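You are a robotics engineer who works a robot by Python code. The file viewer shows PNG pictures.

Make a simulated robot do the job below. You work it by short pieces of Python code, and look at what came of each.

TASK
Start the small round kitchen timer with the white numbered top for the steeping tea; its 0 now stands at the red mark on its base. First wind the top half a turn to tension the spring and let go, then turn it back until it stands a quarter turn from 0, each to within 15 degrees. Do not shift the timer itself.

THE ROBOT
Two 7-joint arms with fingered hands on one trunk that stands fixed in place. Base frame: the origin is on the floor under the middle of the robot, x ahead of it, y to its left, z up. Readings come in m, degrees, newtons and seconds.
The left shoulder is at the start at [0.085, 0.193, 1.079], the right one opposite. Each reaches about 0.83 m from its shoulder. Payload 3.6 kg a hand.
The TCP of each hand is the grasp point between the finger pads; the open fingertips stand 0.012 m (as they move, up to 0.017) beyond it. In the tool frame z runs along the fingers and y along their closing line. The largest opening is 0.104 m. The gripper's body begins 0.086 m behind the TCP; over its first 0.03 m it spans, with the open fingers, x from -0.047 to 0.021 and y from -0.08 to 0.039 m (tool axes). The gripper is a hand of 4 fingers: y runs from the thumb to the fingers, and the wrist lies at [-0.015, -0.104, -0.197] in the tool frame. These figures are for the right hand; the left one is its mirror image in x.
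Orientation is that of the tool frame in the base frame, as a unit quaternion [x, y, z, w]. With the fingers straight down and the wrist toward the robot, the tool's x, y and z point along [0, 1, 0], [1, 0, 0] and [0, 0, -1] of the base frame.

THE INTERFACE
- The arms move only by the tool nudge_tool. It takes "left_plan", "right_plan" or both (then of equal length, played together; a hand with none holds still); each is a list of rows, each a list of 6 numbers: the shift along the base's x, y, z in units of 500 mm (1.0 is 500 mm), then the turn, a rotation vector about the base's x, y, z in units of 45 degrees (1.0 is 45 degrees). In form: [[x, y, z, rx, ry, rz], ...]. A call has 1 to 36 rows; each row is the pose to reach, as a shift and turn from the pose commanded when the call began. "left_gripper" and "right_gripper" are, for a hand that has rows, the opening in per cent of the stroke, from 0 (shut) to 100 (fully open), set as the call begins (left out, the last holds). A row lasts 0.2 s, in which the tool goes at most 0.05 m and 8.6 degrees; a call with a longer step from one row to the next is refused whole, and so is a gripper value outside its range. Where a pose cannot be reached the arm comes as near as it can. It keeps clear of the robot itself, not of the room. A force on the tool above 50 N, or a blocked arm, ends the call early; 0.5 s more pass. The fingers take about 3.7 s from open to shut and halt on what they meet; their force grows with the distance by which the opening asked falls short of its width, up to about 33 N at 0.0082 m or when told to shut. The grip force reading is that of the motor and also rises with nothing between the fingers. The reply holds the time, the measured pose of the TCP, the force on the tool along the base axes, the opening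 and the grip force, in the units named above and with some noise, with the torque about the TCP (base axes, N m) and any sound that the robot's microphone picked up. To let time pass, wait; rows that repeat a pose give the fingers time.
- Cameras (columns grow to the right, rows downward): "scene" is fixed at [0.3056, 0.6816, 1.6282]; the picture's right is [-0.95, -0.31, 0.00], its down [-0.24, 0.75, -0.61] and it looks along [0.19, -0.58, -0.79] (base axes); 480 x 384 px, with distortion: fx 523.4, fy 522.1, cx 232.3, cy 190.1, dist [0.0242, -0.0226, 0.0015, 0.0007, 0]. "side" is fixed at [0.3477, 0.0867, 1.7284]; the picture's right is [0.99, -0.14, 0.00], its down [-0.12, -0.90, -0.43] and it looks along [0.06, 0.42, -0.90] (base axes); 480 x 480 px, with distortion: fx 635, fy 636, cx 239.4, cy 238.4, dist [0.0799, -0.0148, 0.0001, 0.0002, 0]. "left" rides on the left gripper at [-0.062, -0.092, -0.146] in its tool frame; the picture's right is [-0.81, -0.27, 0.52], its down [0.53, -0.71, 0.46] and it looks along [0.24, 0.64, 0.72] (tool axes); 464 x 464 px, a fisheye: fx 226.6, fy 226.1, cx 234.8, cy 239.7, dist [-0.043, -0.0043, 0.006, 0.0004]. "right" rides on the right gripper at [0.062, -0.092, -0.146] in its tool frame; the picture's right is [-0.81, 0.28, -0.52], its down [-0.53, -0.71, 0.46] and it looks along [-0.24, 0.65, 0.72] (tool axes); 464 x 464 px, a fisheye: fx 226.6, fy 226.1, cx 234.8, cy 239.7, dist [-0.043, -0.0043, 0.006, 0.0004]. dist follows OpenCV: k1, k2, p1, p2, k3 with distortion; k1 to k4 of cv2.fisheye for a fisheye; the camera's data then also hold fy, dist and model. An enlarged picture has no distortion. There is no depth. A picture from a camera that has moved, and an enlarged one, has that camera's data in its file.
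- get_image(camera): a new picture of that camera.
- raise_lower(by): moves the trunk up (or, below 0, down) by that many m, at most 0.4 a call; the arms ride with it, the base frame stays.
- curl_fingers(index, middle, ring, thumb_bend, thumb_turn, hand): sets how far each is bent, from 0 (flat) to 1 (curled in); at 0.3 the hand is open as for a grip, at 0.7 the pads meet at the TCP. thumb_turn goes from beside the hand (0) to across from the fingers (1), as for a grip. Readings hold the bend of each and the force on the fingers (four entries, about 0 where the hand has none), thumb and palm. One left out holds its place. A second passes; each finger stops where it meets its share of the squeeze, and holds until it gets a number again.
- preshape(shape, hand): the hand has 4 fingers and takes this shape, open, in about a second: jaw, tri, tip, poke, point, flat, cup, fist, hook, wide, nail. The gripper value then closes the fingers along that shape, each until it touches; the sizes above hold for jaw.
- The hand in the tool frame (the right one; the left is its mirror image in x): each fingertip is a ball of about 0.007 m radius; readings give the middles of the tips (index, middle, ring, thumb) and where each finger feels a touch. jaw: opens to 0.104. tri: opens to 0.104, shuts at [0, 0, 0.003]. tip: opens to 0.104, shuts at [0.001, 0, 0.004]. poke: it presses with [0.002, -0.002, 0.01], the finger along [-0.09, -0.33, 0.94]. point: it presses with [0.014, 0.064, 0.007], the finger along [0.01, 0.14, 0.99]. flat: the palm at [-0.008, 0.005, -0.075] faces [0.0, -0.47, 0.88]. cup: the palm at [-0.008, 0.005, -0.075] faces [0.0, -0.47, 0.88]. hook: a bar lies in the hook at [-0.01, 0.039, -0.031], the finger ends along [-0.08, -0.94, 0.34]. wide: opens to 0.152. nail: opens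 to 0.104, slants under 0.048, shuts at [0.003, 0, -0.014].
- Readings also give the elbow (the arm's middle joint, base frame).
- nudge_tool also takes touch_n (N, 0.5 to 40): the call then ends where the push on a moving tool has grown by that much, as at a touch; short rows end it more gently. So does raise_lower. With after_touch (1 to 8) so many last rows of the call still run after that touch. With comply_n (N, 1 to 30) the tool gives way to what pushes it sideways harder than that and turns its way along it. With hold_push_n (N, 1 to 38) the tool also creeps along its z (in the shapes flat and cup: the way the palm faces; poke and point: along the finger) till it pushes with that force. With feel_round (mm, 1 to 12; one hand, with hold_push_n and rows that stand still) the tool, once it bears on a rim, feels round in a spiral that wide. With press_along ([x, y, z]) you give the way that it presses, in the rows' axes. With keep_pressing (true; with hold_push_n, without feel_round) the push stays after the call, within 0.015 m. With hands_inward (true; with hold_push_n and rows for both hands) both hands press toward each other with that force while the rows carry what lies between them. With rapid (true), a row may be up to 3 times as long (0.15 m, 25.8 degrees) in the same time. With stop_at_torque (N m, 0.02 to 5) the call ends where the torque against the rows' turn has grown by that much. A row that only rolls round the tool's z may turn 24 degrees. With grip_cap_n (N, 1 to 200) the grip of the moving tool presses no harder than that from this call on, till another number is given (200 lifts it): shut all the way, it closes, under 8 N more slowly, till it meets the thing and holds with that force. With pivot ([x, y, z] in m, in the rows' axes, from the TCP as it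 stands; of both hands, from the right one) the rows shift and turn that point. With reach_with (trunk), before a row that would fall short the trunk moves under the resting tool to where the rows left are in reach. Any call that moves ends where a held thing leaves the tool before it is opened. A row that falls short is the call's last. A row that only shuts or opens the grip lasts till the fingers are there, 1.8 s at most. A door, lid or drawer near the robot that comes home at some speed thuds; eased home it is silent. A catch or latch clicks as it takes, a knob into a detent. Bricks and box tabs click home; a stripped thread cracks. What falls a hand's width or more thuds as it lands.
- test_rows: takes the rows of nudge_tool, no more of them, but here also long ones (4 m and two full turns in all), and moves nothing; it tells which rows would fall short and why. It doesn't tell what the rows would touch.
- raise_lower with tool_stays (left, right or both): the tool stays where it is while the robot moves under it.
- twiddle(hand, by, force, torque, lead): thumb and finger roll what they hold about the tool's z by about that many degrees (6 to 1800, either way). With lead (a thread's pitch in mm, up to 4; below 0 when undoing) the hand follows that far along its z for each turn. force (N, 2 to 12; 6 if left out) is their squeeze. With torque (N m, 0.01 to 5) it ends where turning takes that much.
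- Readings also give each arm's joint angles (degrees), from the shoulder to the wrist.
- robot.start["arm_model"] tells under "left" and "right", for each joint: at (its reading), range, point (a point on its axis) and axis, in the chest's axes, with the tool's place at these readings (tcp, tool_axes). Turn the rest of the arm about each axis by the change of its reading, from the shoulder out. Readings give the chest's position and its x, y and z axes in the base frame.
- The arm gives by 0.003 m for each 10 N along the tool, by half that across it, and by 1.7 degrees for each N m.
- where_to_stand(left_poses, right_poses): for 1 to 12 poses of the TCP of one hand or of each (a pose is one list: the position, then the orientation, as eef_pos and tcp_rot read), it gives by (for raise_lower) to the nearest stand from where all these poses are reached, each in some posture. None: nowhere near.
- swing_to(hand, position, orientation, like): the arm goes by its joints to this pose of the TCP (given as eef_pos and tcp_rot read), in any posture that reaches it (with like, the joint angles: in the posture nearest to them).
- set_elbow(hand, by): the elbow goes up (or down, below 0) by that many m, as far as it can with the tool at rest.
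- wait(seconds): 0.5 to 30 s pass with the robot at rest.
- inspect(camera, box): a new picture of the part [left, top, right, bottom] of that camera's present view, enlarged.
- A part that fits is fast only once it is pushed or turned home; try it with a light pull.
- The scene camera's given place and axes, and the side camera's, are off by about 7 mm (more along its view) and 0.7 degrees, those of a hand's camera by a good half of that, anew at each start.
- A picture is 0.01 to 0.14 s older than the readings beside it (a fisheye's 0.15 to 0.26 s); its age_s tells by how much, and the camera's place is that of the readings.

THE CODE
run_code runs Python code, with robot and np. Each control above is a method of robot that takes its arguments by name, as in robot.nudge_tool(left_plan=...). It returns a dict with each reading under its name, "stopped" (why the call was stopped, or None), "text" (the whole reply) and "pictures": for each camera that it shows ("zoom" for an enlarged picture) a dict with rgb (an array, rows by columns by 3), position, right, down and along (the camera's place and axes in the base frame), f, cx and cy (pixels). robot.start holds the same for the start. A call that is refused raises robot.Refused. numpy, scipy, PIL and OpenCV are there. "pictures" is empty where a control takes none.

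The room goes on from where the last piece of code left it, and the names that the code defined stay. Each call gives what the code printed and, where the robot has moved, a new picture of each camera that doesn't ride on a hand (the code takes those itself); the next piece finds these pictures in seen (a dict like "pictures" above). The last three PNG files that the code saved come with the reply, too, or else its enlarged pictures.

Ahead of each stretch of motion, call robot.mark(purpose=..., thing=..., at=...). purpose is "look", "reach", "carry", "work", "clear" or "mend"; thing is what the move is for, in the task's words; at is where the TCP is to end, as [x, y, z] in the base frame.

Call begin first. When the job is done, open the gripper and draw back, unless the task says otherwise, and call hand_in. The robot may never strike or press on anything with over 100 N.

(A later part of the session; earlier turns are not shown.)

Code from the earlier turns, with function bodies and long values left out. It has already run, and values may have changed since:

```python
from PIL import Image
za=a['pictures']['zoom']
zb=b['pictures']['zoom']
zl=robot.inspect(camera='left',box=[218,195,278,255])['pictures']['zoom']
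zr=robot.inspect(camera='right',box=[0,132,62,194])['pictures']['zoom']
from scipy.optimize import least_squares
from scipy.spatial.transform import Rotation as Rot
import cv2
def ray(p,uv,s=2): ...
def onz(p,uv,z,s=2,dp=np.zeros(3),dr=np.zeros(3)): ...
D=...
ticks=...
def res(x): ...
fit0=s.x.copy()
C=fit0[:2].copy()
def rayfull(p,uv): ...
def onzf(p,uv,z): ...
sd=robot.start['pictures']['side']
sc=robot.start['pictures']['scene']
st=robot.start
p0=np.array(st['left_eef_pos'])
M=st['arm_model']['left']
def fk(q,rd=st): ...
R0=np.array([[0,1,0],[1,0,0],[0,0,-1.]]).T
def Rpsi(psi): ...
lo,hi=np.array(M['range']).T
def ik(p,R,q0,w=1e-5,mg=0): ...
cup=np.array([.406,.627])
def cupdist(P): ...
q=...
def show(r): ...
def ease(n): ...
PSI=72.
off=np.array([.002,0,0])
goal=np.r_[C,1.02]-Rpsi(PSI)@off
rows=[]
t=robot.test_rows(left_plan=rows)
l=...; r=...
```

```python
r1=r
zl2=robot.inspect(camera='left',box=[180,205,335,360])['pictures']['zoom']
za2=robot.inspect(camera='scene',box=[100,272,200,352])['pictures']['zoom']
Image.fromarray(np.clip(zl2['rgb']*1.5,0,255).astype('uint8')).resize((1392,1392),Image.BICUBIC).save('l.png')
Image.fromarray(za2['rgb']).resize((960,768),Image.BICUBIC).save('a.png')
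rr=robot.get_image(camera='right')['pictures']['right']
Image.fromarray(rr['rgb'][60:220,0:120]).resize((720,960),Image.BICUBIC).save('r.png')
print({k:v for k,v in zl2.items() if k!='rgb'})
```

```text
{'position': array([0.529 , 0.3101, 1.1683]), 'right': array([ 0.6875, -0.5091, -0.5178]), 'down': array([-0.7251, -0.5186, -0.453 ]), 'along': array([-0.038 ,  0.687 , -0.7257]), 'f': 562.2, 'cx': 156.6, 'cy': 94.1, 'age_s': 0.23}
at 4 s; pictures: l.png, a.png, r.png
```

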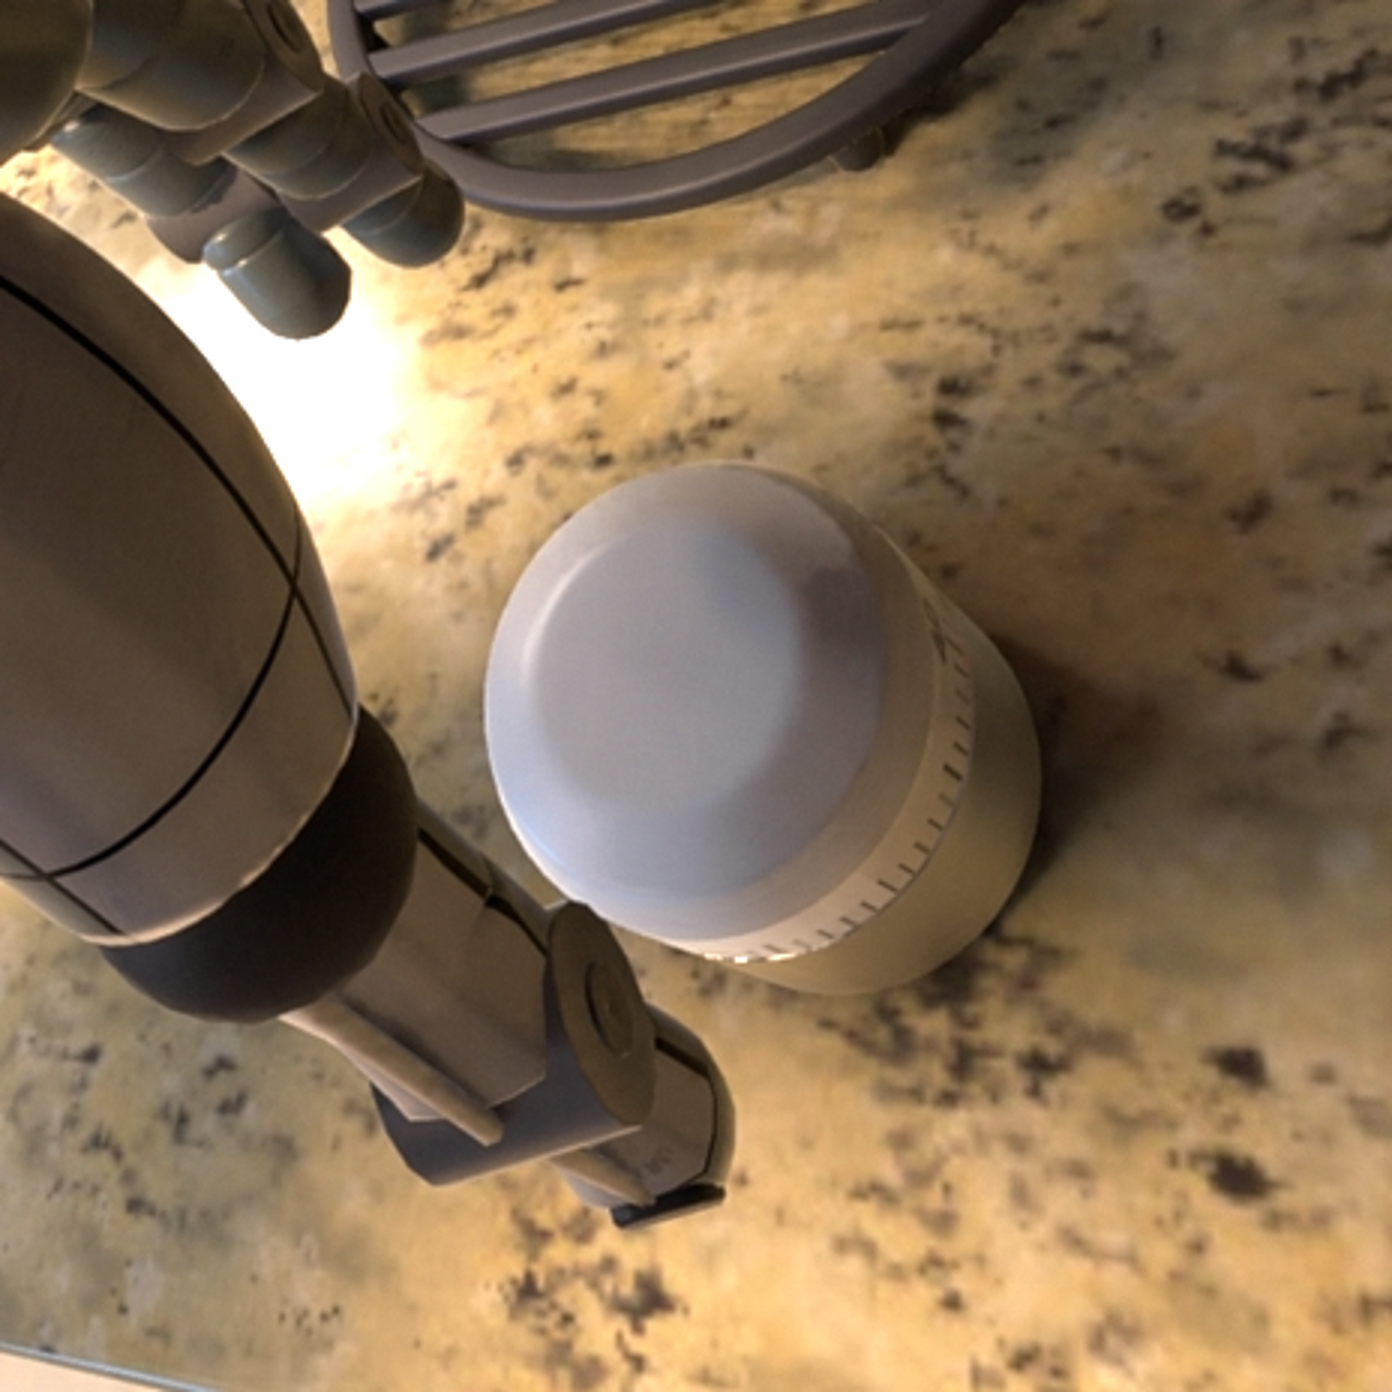

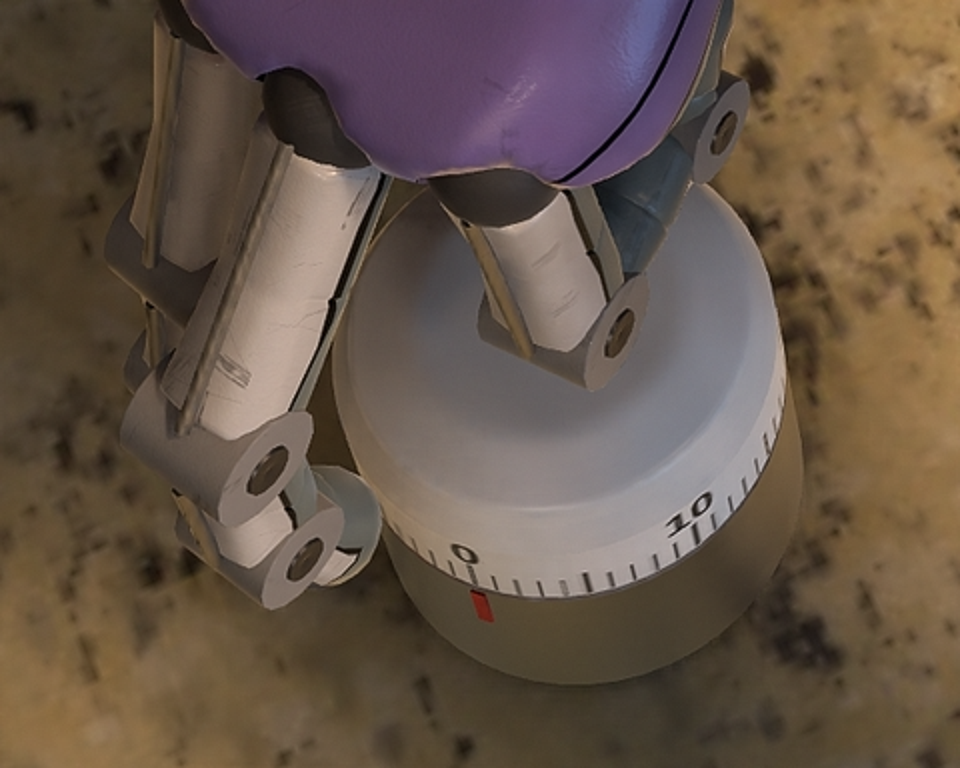

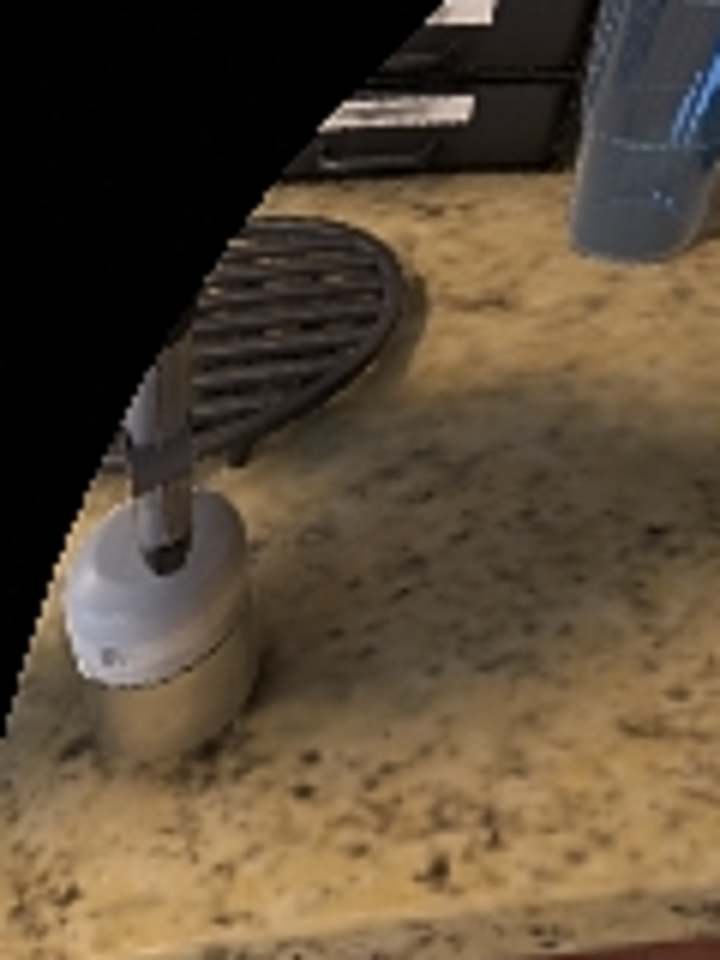

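```python
def tipsw(r):
    T=Rot.from_quat(r['left_tcp_rot']).as_matrix(); return np.array(r['left_eef_pos'])+np.array(r['left_fingertips'])@T.T
def proj(p,X,s=1,dp=np.zeros(3),dr=np.zeros(3)):
    d=Rot.from_rotvec(-dr).apply(X-p['position']-dp); z=d@p['along']
    return (np.array([p['cx']+p['f']*(d@p['right'])/z,p['cy']+p['f']*(d@p['down'])/z])+.5)*s-.5
tw=tipsw(r1)
print([proj(zl2,t,3).round(0) for t in tw],proj(za2,tw[1],2))
V=[(0,za,2,D['a'][1],ticks['a'],[]),(1,zb,2,D['b'][1],ticks['b'],[]),(2,zl,2,D['l'][1],ticks['l'],[]),(3,zr,2,D['r'][1],[],[]),
(2,zl2,3,{'seam':[(715,960),(780,960),(830,945),(878,912),(915,878),(945,828),(962,780),(972,725),(968,670)],
'bot':[(790,988),(840,994),(900,984),(960,951),(1005,905),(1033,840),(1040,770),(1025,700)],'top':[(800,850),(865,760),(887,660)]},[(30,(897,894)),(35,(962,779))],[(tw[0],(412,214)),(tw[1],(298,285))]),
(0,za2,2,{},[],[(tw[1],(325,527))])]
def camerr(x,i,p):
    B=np.array([p['right'],p['down'],p['along']]).T
    return B@x[9+6*i:12+6*i],B@x[12+6*i:15+6*i]
def res2(x):
    cx,cy,zs,rs,zb_,rb,zt,rt,th=x[:9]; out=[]
    for j,(i,p,s_,d,tk,tp) in enumerate(V):
        dp,dr=camerr(x,i,p); e=x[33+3*j:36+3*j]; out+=list(e/.0005)
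        if i==2: dp=dp+e
        for n,(z,rr,sg) in {'seam':(zs,rs,.0002),'bot':(zb_,rb,.0004),'top':(zt,rt,.0006)}.items():
            for uv in d.get(n,[]):
                q=onz(p,uv,z,s_,dp,dr); out.append((np.hypot(q[0]-cx,q[1]-cy)-rr)/sg)
        for m,uv in tk:
            q=onz(p,uv,zs,s_,dp,dr); an=th+np.radians(6*m)
            out+=list((q[:2]-np.array([cx+rs*np.cos(an),cy+rs*np.sin(an)]))/.0008)
        for X,uv in tp:
            out+=list((proj(p,X,s_,dp,dr)-uv)/s_/p['f']*np.linalg.norm(X-p['position'])/.001)
    for i in range(4):
        f=1 if i<2 else .55
        out+=list(x[9+6*i:12+6*i]/(np.array([.004,.004,.007])*f))+list(x[12+6*i:15+6*i]/np.radians(.45*f))
    return np.array(out)
s=least_squares(res2,np.r_[fit0[:9],np.zeros(24+3*len(V))],x_scale=.01)
cov=np.linalg.inv(s.jac.T@s.jac); fit1=s.x.copy()
print(np.round(s.x[:9],4),np.degrees(s.x[8]),s.cost,len(s.fun)); print(np.sqrt(np.diag(cov))[:9].round(4)); print(s.x[9:33].reshape(4,6).round(4)); print(goal)
```

```text
[array([431., 215.]), array([324., 293.]), array([-76., 582.]), array([ 657., 1102.])] [276.60134129 529.77504682]
[0.5031 0.4191 0.9516 0.0318 0.9191 0.0315 0.9723 0.0278 1.5508] 88.8557732627036 55.18741249893689 182
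[0.0006 0.0007 0.0012 0.0002 0.0013 0.0002 0.0012 0.0002 0.0076]
[[-0.004   0.0003 -0.0004  0.     -0.0036 -0.0016]
 [ 0.0005  0.0032 -0.0056 -0.0034  0.0028  0.0036]
 [ 0.0028  0.0005  0.0023 -0.0024 -0.0024  0.0048]
 [ 0.0019 -0.0041  0.0034  0.001   0.0045  0.0042]]
[0.49748537 0.41730462 1.02      ]
at 4 s; pictures: none, as the robot has not moved
```

```python
def projN(p,X,dp=np.zeros(3),dr=np.zeros(3)):
    B=np.array([p['right'],p['down'],p['along']]).T
    d=Rot.from_rotvec(-dr).apply(X-p['position']-dp)@B
    m=p.get('model')
    if m=='fisheye':
        rr=np.hypot(d[:,0],d[:,1]); th=np.arctan2(rr,d[:,2]); k=p['dist']
        td=th*(1+k[0]*th**2+k[1]*th**4+k[2]*th**6+k[3]*th**8); x=d[:,0]/rr*td; y=d[:,1]/rr*td
    else:
        x=d[:,0]/d[:,2]; y=d[:,1]/d[:,2]
        if m=='radial':
            k1,k2,p1,p2,k3=p['dist']; r2=x*x+y*y; g=1+k1*r2+k2*r2**2+k3*r2**3
            x,y=x*g+2*p1*x*y+p2*(r2+2*x*x),y*g+p1*(r2+2*y*y)+2*p2*x*y
    return np.c_[p['cx']+p['f']*x,p['cy']+p.get('fy',p['f'])*y]
X0,X1,Y0,Y1,ST=.3,.8,.18,.68,.0005
gx,gy=np.meshgrid(np.arange(X0,X1,ST),np.arange(Y1,Y0,-ST))
def rect(i,p,x):
    dp,dr=camerr(x,i,p)
    uv=projN(p,np.c_[gx.ravel(),gy.ravel(),np.full(gx.size,x[4])],dp,dr).astype('float32').reshape(*gx.shape,2)
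    return cv2.remap(p['rgb'],uv[...,0],uv[...,1],cv2.INTER_CUBIC)
l2=robot.get_image(camera='left'); print(l2['time_s'] if 'time_s' in l2 else l2.keys()); l2=l2['pictures']['left']
W=[(1,sd),(0,sc),(2,st['pictures']['left']),(3,st['pictures']['right']),(2,l),(2,zl2)]
ims=[rect(i,p,fit1) for i,p in W]
Image.fromarray(np.vstack([np.hstack(ims[:3]),np.hstack(ims[3:])])).resize((1800,1200)).save('m.png')
print(l['position'],l2['position'],l['along'],l2['along'])
print(cv2.phaseCorrelate(l['rgb'][200:360,310:440,1].astype('float32'),l2['rgb'][200:360,310:440,1].astype('float32')))
```

```text
dict_keys(['stopped', 'text', 'taken', 'pictures'])
[0.529  0.3101 1.1683] [0.529  0.3101 1.1683] [-0.038   0.687  -0.7257] [-0.038   0.687  -0.7257]
((0.5199272886135162, -0.014888942228537871), 0.9938706548125655)
at 4 s; pictures: m.png
```

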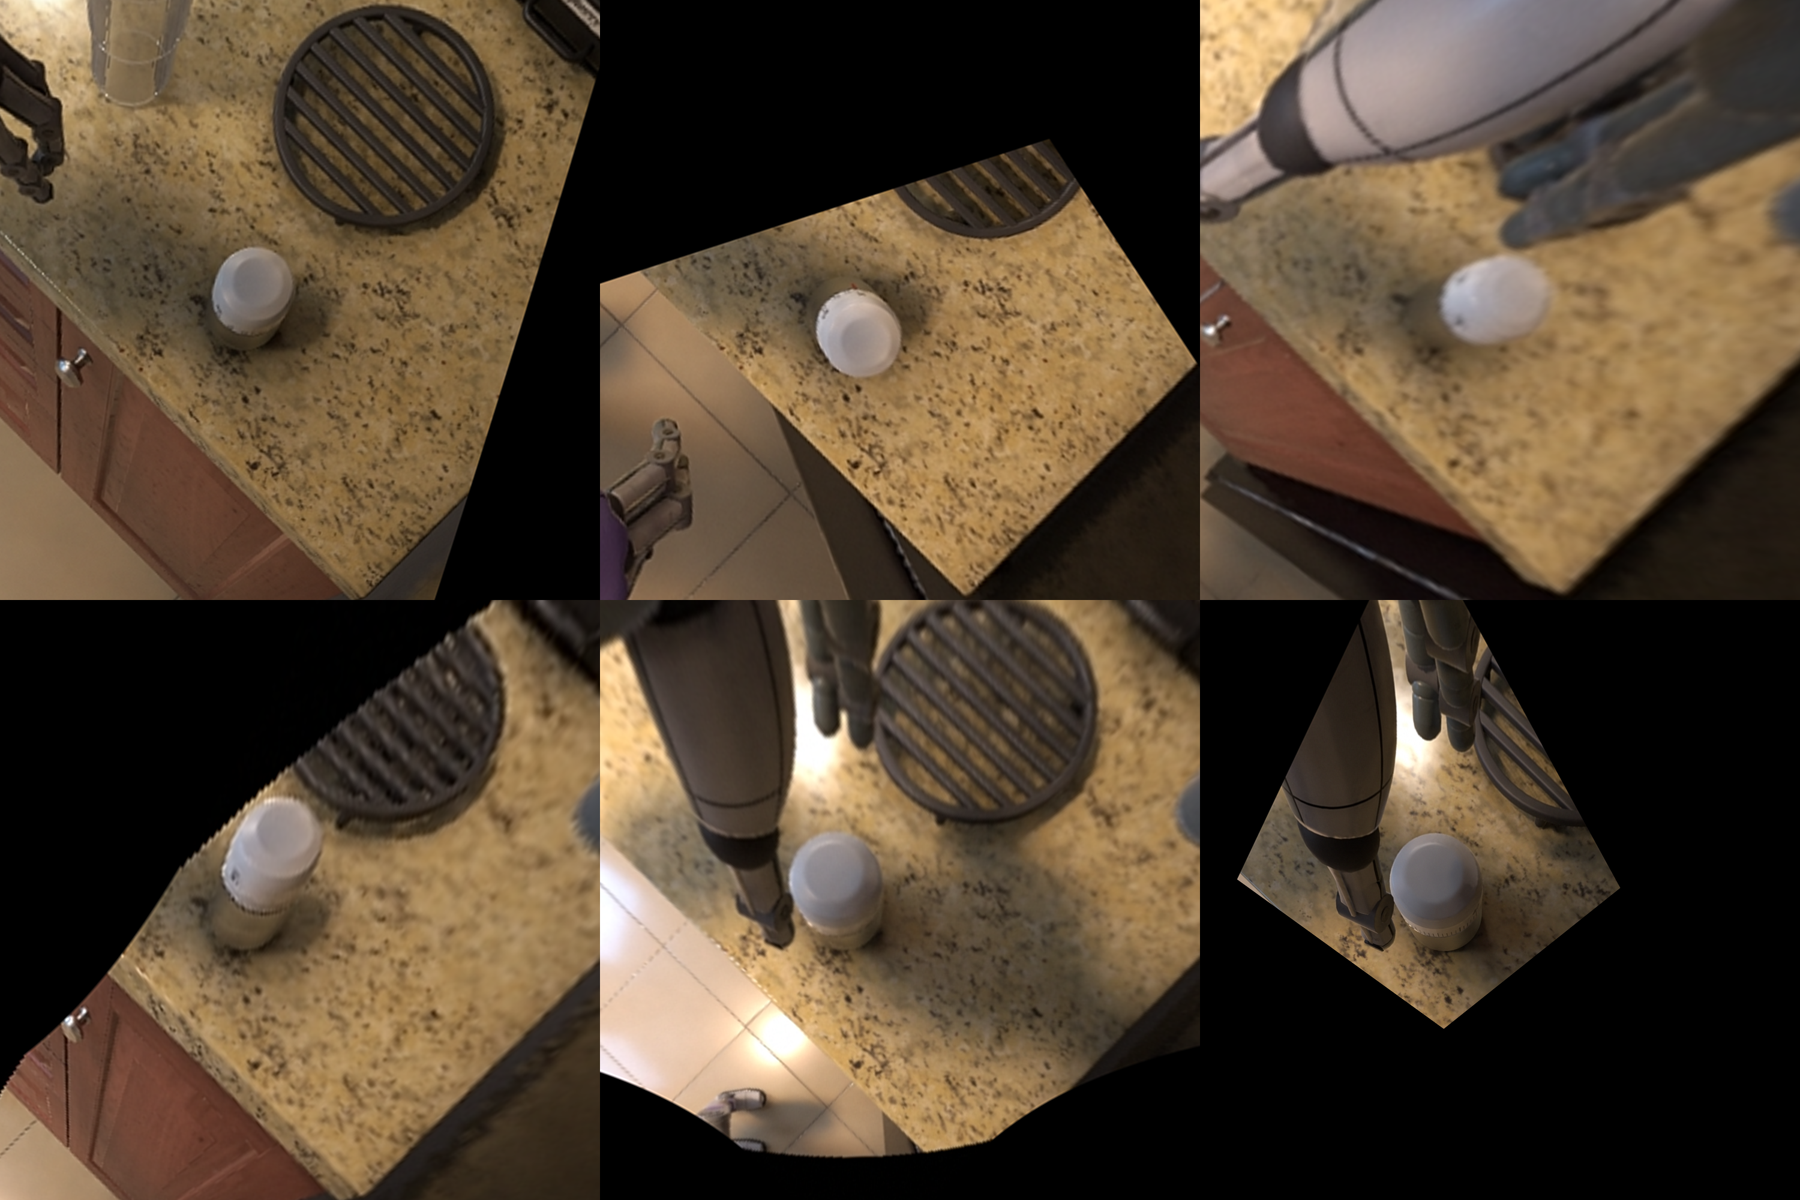

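```python
def hp(im):
    g=np.log(im.astype('float32').mean(2)+8); return cv2.GaussianBlur(g,(0,0),2.5)-cv2.GaussianBlur(g,(0,0),10)
def matches(W,x):
    H=[hp(rect(i,p,x)) for i,p in W]; MM=[]
    for j in range(1,len(W)):
        A_,B_=[],[]
        for v in range(60,940,40):
            for u in range(60,940,40):
                X,Y=gx[v,u],gy[v,u]
                if X+Y<.82 or np.hypot(X-.503,Y-.425)<.06 or np.hypot(X-.62,Y-.582)<.115 or X-Y>.39: continue
                m=cv2.matchTemplate(H[j][v-46:v+47,u-46:u+47],H[0][v-30:v+31,u-30:u+31],cv2.TM_CCOEFF_NORMED)
                _,mx,_,(a_,b_)=cv2.minMaxLoc(m)
                if mx<.8 or not(0<a_<32 and 0<b_<32): continue
                du=a_-16+.5*(m[b_,a_-1]-m[b_,a_+1])/(m[b_,a_-1]-2*mx+m[b_,a_+1]); dv=b_-16+.5*(m[b_-1,a_]-m[b_+1,a_])/(m[b_-1,a_]-2*mx+m[b_+1,a_])
                A_.append([X,Y,x[4]]); B_.append([X+du*ST,Y-dv*ST,x[4]])
        if not A_: continue
        A_,B_=np.array(A_),np.array(B_); print(j,len(A_),((B_-A_).mean(0)*1e3).round(1),((B_-A_).std(0)*1e3).round(1))
        def rays(k,P):
            i,p=W[k]; dp,dr=camerr(x,i,p); return Rot.from_rotvec(-dr).apply(P-p['position']-dp)
        MM.append((j,rays(0,A_),rays(j,B_)))
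    return MM
MM=matches(W,fit1)
ev={2:2,4:4,5:4}
def res3(x):
    out=[res2(x[:-1]),[(x[-1]-x[4]+.0005)/.0007]]
    def hit(k,d):
        i,p=W[k]; dp,dr=camerr(x,i,p)
        if k in ev: dp=dp+x[33+3*ev[k]:36+3*ev[k]]
        d=Rot.from_rotvec(dr).apply(d); o=p['position']+dp; return (o+d*((x[-1]-o[2])/d[:,2])[:,None])[:,:2]
    for j,a_,b_ in MM: out.append(((hit(0,a_)-hit(j,b_))/.0008).ravel())
    return np.concatenate(out)
s=least_squares(res3,np.r_[fit1,fit1[4]],x_scale=.01,loss='soft_l1',f_scale=2)
cov=np.linalg.inv(s.jac.T@s.jac); fit2=s.x.copy()
print(np.round(s.x[:9],4),s.x[-1],np.degrees(s.x[8]),s.cost,len(s.fun)); print(np.sqrt(np.diag(cov))[:9].round(4)); print(s.x[9:33].reshape(4,6).round(4)); print(s.x[33:-1].reshape(-1,3).round(4))
```

```text
1 106 [1.  1.4 0. ] [0.5 0.4 0. ]
2 61 [0.3 0.9 0. ] [0.5 0.8 0. ]
3 94 [ 0.1 -0.5  0. ] [0.7 1.2 0. ]
4 114 [1.1 1.  0. ] [1.1 0.8 0. ]
5 16 [ 0.8 -1.2  0. ] [0.6 0.8 0. ]
[0.5033 0.4194 0.9515 0.0313 0.9191 0.031  0.9726 0.0275 1.5564] 0.9178037995802845 89.17656355678704 152.2094952949783 965
[0.0005 0.0006 0.001  0.0001 0.0011 0.0002 0.0011 0.0002 0.0077]
[[-0.0031 -0.0022  0.008  -0.0057 -0.007  -0.003 ]
 [-0.0017  0.0021  0.0019 -0.0048  0.0071 -0.0021]
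 [ 0.0021  0.0013  0.0036  0.0005 -0.0007  0.0055]
 [ 0.0027 -0.003   0.007   0.0058 -0.0042  0.0064]]
[[ 0.     -0.      0.    ]
 [ 0.     -0.     -0.    ]
 [-0.0001  0.0002 -0.0002]
 [ 0.     -0.      0.    ]
 [ 0.0002 -0.0001  0.0001]
 [ 0.      0.      0.    ]]
at 4 s; pictures: none, as the robot has not moved
```

```python
C=fit2[:2].copy()
G=np.r_[C,.9695]
cur=.6*np.array(r1['left_eef_pos'])+.4*goal
robot.mark(purpose='reach',thing='white numbered top of the kitchen timer',at=G.tolist())
rows=[[*((G-cur)*np.array([min(1,1.5*u),min(1,1.5*u),u])/.5),0,0,0] for u in ease(6)]
r=robot.nudge_tool(left_plan=rows,left_gripper=70); show(r); r2=r
print(tipsw(r).round(4))
zl3=robot.inspect(camera='left',box=[180,205,335,360])['pictures']['zoom']
za3=robot.inspect(camera='scene',box=[100,272,200,352])['pictures']['zoom']
def overlay(i,p,s_,gain=1.,x=None):
    x=fit2 if x is None else x
    im=cv2.resize(np.clip(p['rgb']*gain,0,255).astype('uint8'),None,fx=s_,fy=s_,interpolation=cv2.INTER_CUBIC)
    dp,dr=camerr(x,i,p); an=x[8]+np.radians(np.arange(0,360,6))
    for z,rr,col in ((x[2],x[3],(0,255,0)),(x[4],x[5],(0,255,255))):
        uv=(projN(p,np.c_[x[0]+rr*np.cos(an),x[1]+rr*np.sin(an),np.full(60,z)],dp,dr)+.5)*s_-.5
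        for k,q in enumerate(uv): cv2.circle(im,tuple(int(round(t)) for t in q),3 if k==0 else 1,(255,0,255) if k==0 else col,-1)
    return Image.fromarray(im)
overlay(2,zl3,3,1.5).save('l.png'); overlay(0,za3,2).save('a.png')
```

```text
stopped None
time_s 5.7
left_eef_pos [0.5029, 0.4183, 0.9686]
left_force [0.3, -0.5, 0.1]
left_moment [-0.01, 0.04, 0.0]
left_gripper_width 0.0704
left_grip_force 0.1
left_bend [0.42, 0.42, 0.95, 0.43, 0.99]
left_finger forces [0.0, 0.0, 0.0, 0.0, 0.0, 0.1]
left_fingertips [[-0.0094, 0.043, 0.0045], [0.0088, 0.0434, 0.0041], [0.0248, -0.0065, -0.0548], [0.0001, -0.0443, 0.0024]]
left_joint angles [-25.7, 111.2, 68.8, 107.4, 66.6, -104.7, 103.2]
left_elbow [0.2093, 0.4754, 1.1373]
chest position [0.0686, 0.0004, 1.0905]
psi 72.17 z [-0.0023 -0.0017 -1.    ]
[[0.525  0.4563 0.964 ]
 [0.5078 0.4623 0.9644]
 [0.4774 0.4198 1.0235]
 [0.4892 0.3762 0.9663]]
at 6 s; pictures: scene, side, l.png, a.png
```

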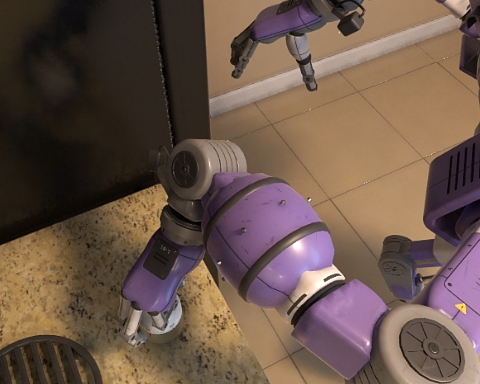

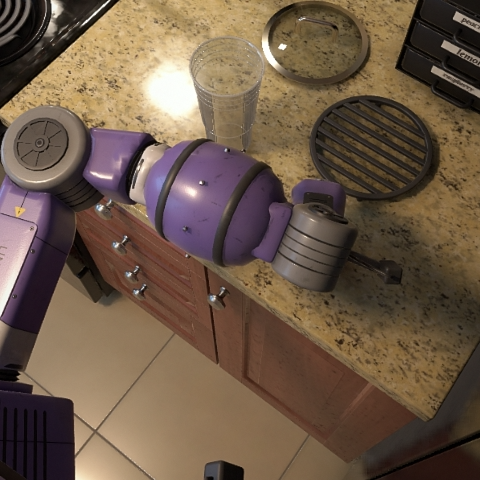

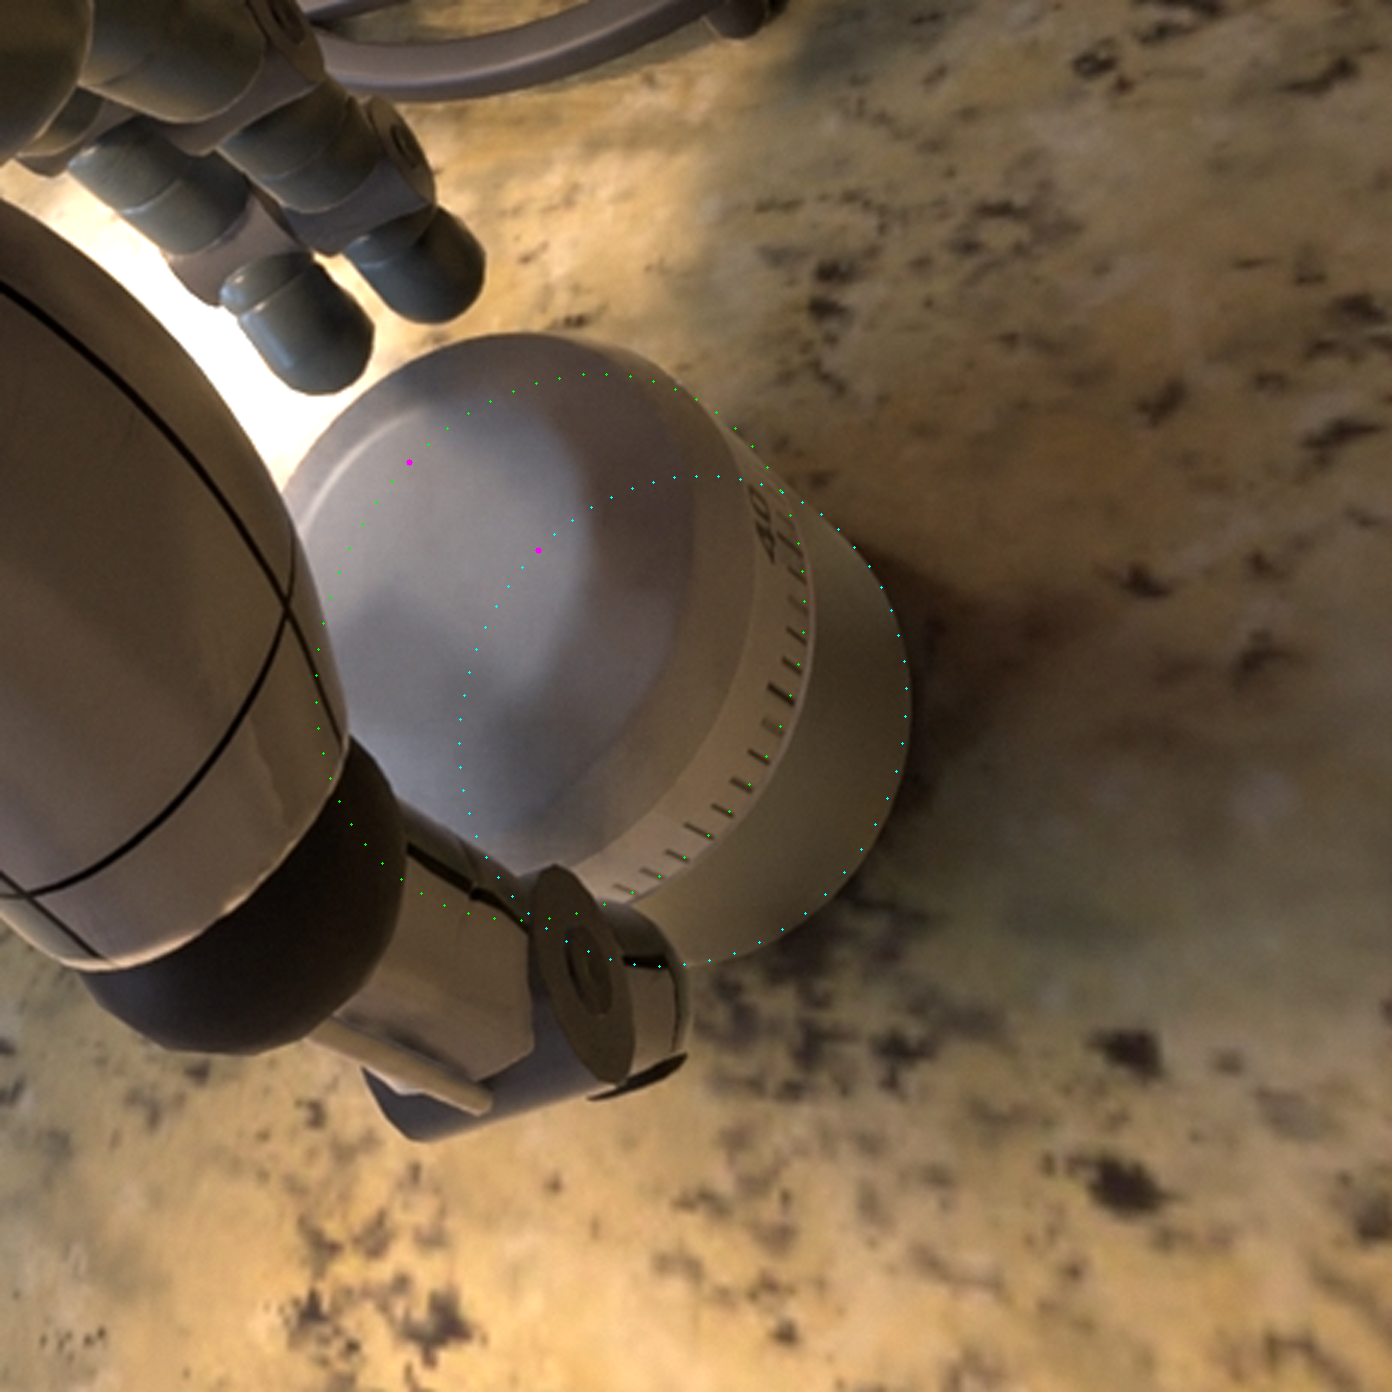

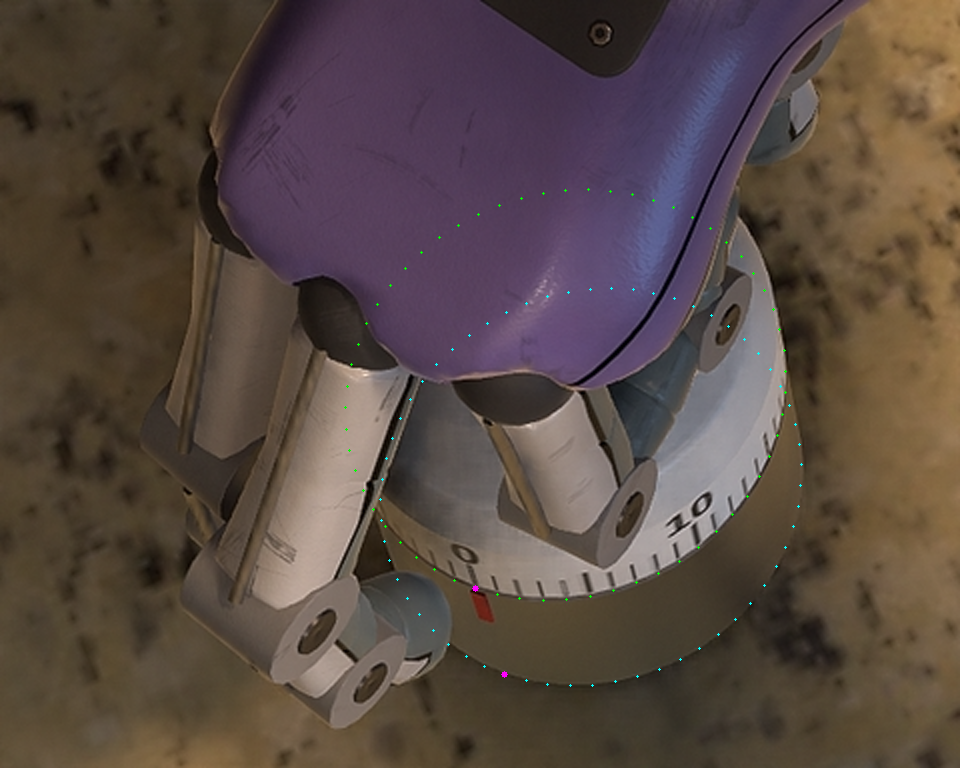

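```python
G=np.r_[C,.9652]
robot.mark(purpose='reach',thing='white numbered top of the kitchen timer',at=G.tolist())
d=np.array([.0005,.0004,-.0037])/.5
r=robot.nudge_tool(left_plan=[[*d,0,0,0]]*4,left_gripper=0,grip_cap_n=18); show(r); r3=r
print(r['text']); print(tipsw(r).round(4))
def look():
    global zl_,za_
    zl_=robot.inspect(camera='left',box=[180,205,335,360])['pictures']['zoom']
    za_=robot.inspect(camera='scene',box=[100,272,200,352])['pictures']['zoom']
    overlay(2,zl_,2,1.5).save('l.png'); overlay(0,za_,2).save('a.png')
look()
```

```text
stopped None
time_s 7.0
left_eef_pos [0.5028, 0.4174, 0.9658]
left_force [1.1, -0.2, 1.4]
left_moment [-0.03, 0.04, 0.03]
left_gripper_width 0.0549
left_grip_force 18.1
left_bend [0.49, 0.49, 0.97, 0.49, 1.0]
left_finger forces [7.6, 6.9, 0.0, 0.1, 14.9, 0.0]
left_fingertips [[-0.0093, 0.0343, 0.0041], [0.0081, 0.0351, 0.0043], [0.0256, -0.0068, -0.0579], [-0.0002, -0.0362, 0.0031]]
left_joint angles [-26.0, 111.2, 68.6, 107.4, 66.4, -104.2, 103.5]
left_elbow [0.2093, 0.477, 1.141]
chest position [0.0686, 0.0003, 1.0905]
psi 72.17 z [-0.0023 -0.0017 -1.    ]
time_s: 7.0
left_eef_pos: [0.5028, 0.4174, 0.9658]
left_tcp_rot: [0.155, 0.988, -0.001, -0.001]
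left_force: [1.1, -0.2, 1.4]
left_mean force: [0.25, 0.2, 0.67]
left_moment: [-0.03, 0.04, 0.03]
left_gripper_width: 0.0549
left_grip_force: 18.1
left_shape: tri
left_bend: [0.49, 0.49, 0.97, 0.49, 1.0]
left_finger forces: [7.6, 6.9, 0.0, 0.1, 14.9, 0.0]
left_fingertips: [[-0.0093, 0.0343, 0.0041], [0.0081, 0.0351, 0.0043], [0.0256, -0.0068, -0.0579], [-0.0002, -0.0362, 0.0031]]
left_touch: [[-0.0081, 0.0304, 0.0039], [0.0079, 0.0298, 0.0044], -, [-0.0003, -0.0308, 0.0026]]
left_joint angles: [-26.0, 111.2, 68.6, 107.4, 66.4, -104.2, 103.5]
left_elbow: [0.2093, 0.477, 1.141]
right_eef_pos: [0.445, 0.0579, 1.0876]
right_tcp_rot: [0.707, 0.707, 0.001, 0.0]
right_force: [-0.1, 0.2, 0.6]
right_mean force: [-0.08, -0.06, -0.21]
right_moment: [0.0, -0.04, 0.01]
right_gripper_width: 0.1036
right_grip_force: 0.1
right_shape: jaw
right_bend: [0.3, 0.3, 0.3, 0.3, 0.97]
right_finger forces: [0.0, 0.1, 0.0, 0.0, 0.1, 0.0]
right_fingertips: [[0.0058, 0.0577, 0.0032], [-0.011, 0.059, 0.004], [-0.0275, 0.0587, 0.0002], [0.0002, -0.0605, 0.0017]]
right_joint angles: [146.3, 12.6, -72.9, 107.1, -100.0, 107.0, -89.1]
right_elbow: [0.3697, -0.232, 1.2042]
left joints allow a turn about the tool's z of: [190.0, -100.0]
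trunk travel left (down, up): [-0.309, 0.227]
chest position: [0.0686, 0.0003, 1.0905]
chest axes: [[0.8308, 0.0001, -0.5565], [0.0, 1.0, 0.0001], [0.5565, -0.0001, 0.8308]]
[[0.5221 0.4472 0.9616]
 [0.5058 0.4533 0.9614]
 [0.4765 0.4189 1.0238]
 [0.4919 0.3829 0.9628]]
at 7 s; pictures: scene, side, l.png, a.png
```

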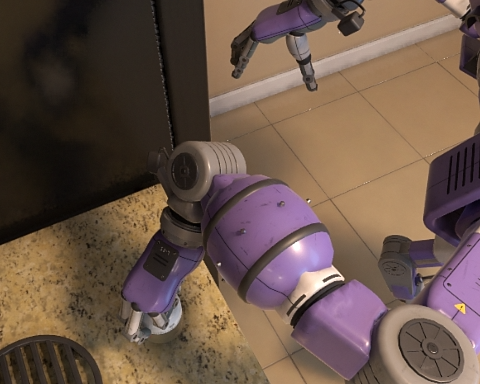

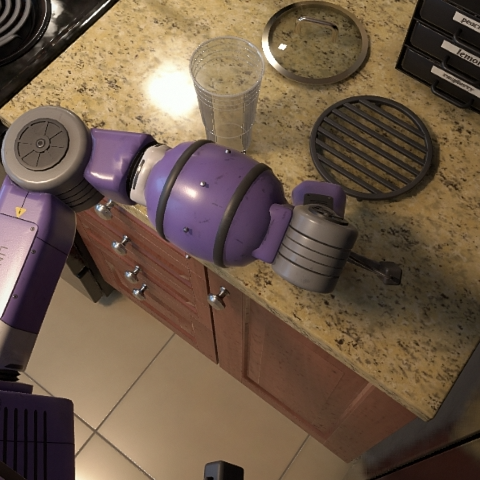

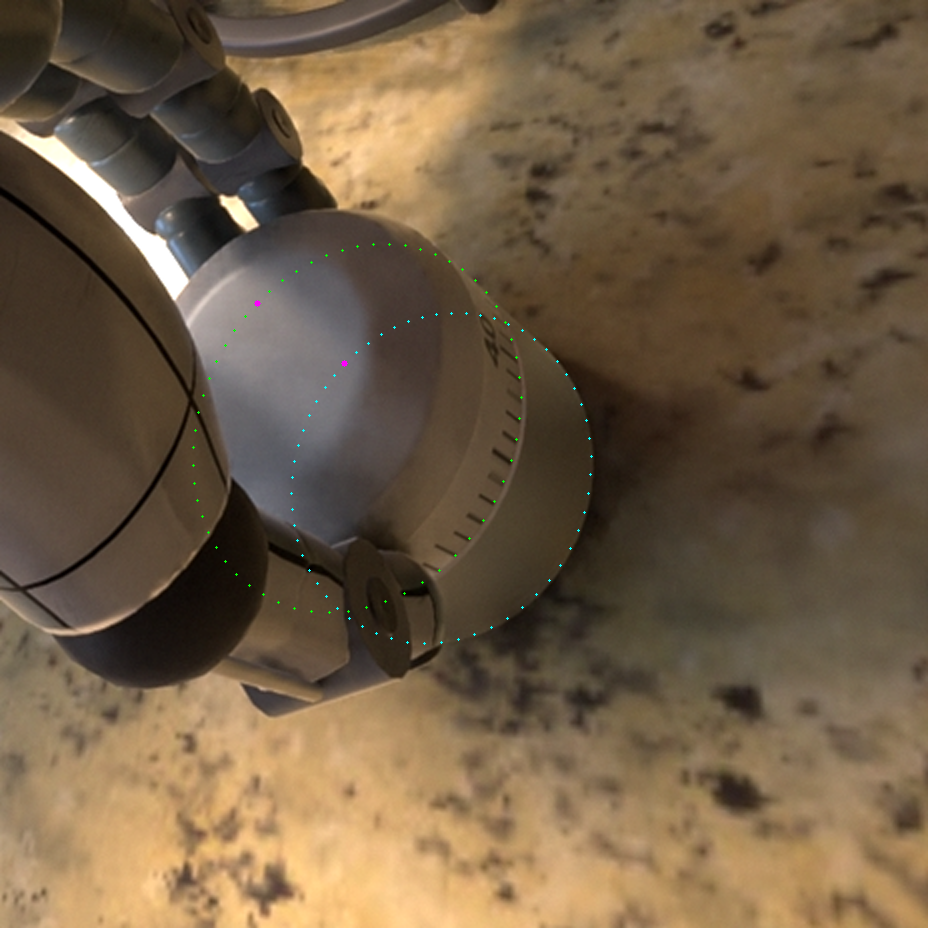

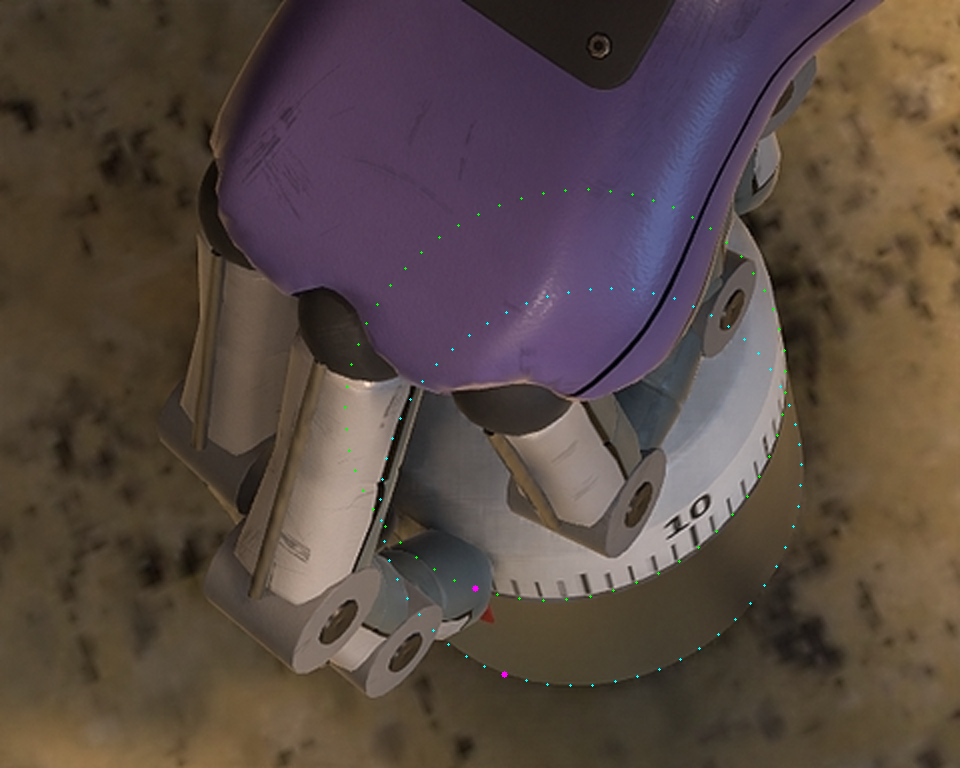

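```python
robot.mark(purpose='work',thing='white numbered top of the kitchen timer: wind half a turn',at=G.tolist())
angs=[0.3,1.5,4.5,9.5,16,23,30,36.5,42,45]
r=robot.nudge_tool(left_plan=[[0,0,0,0,0,-a_/45] for a_ in angs],hold_push_n=6,stop_at_torque=0.5); show(r); r4=r
print(r['text'][:400]); print(tipsw(r).round(4)); look()
```

```text
stopped None
time_s 9.4
left_eef_pos [0.5031, 0.4175, 0.9653]
left_force [0.2, -0.2, 5.7]
left_moment [-0.05, 0.09, 0.01]
left_gripper_width 0.0531
left_grip_force 17.9
left_bend [0.49, 0.49, 1.0, 0.51, 1.0]
left_finger forces [9.8, 7.9, 0.1, 0.1, 18.1, 0.0]
left_fingertips [[-0.0093, 0.0343, 0.0041], [0.0096, 0.0339, 0.0031], [0.0245, -0.0051, -0.0653], [-0.0002, -0.0362, 0.0031]]
left_joint angles [-21.0, 96.8, 67.7, 113.1, 67.7, -79.6, 57.2]
left_elbow [0.1444, 0.4992, 1.1051]
chest position [0.0682, 0.0001, 1.0905]
psi 27.33 z [-0.0024  0.0038 -1.    ]
time_s: 9.4
left_eef_pos: [0.5031, 0.4175, 0.9653]
left_tcp_rot: [0.52, 0.854, 0.001, -0.002]
left_force: [0.2, -0.2, 5.7]
left_moment: [-0.05, 0.09, 0.01]
left_gripper_width: 0.0531
left_grip_force: 17.9
left_shape: tri
left_bend: [0.49, 0.49, 1.0, 0.51, 1.0]
left_finger forces: [9.8, 7.9, 0.1, 0.1, 18.1, 0.0]
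left_fingertips: [[-0.0093, 0.0343, 0.0041], [0.0096, 0.0339, 0.0031], [0.0245, -0.0051
[[0.5378 0.425  0.9611]
 [0.5288 0.4416 0.9622]
 [0.4875 0.4367 1.0307]
 [0.471  0.4007 0.9622]]
at 9 s; pictures: scene, side, l.png, a.png
```

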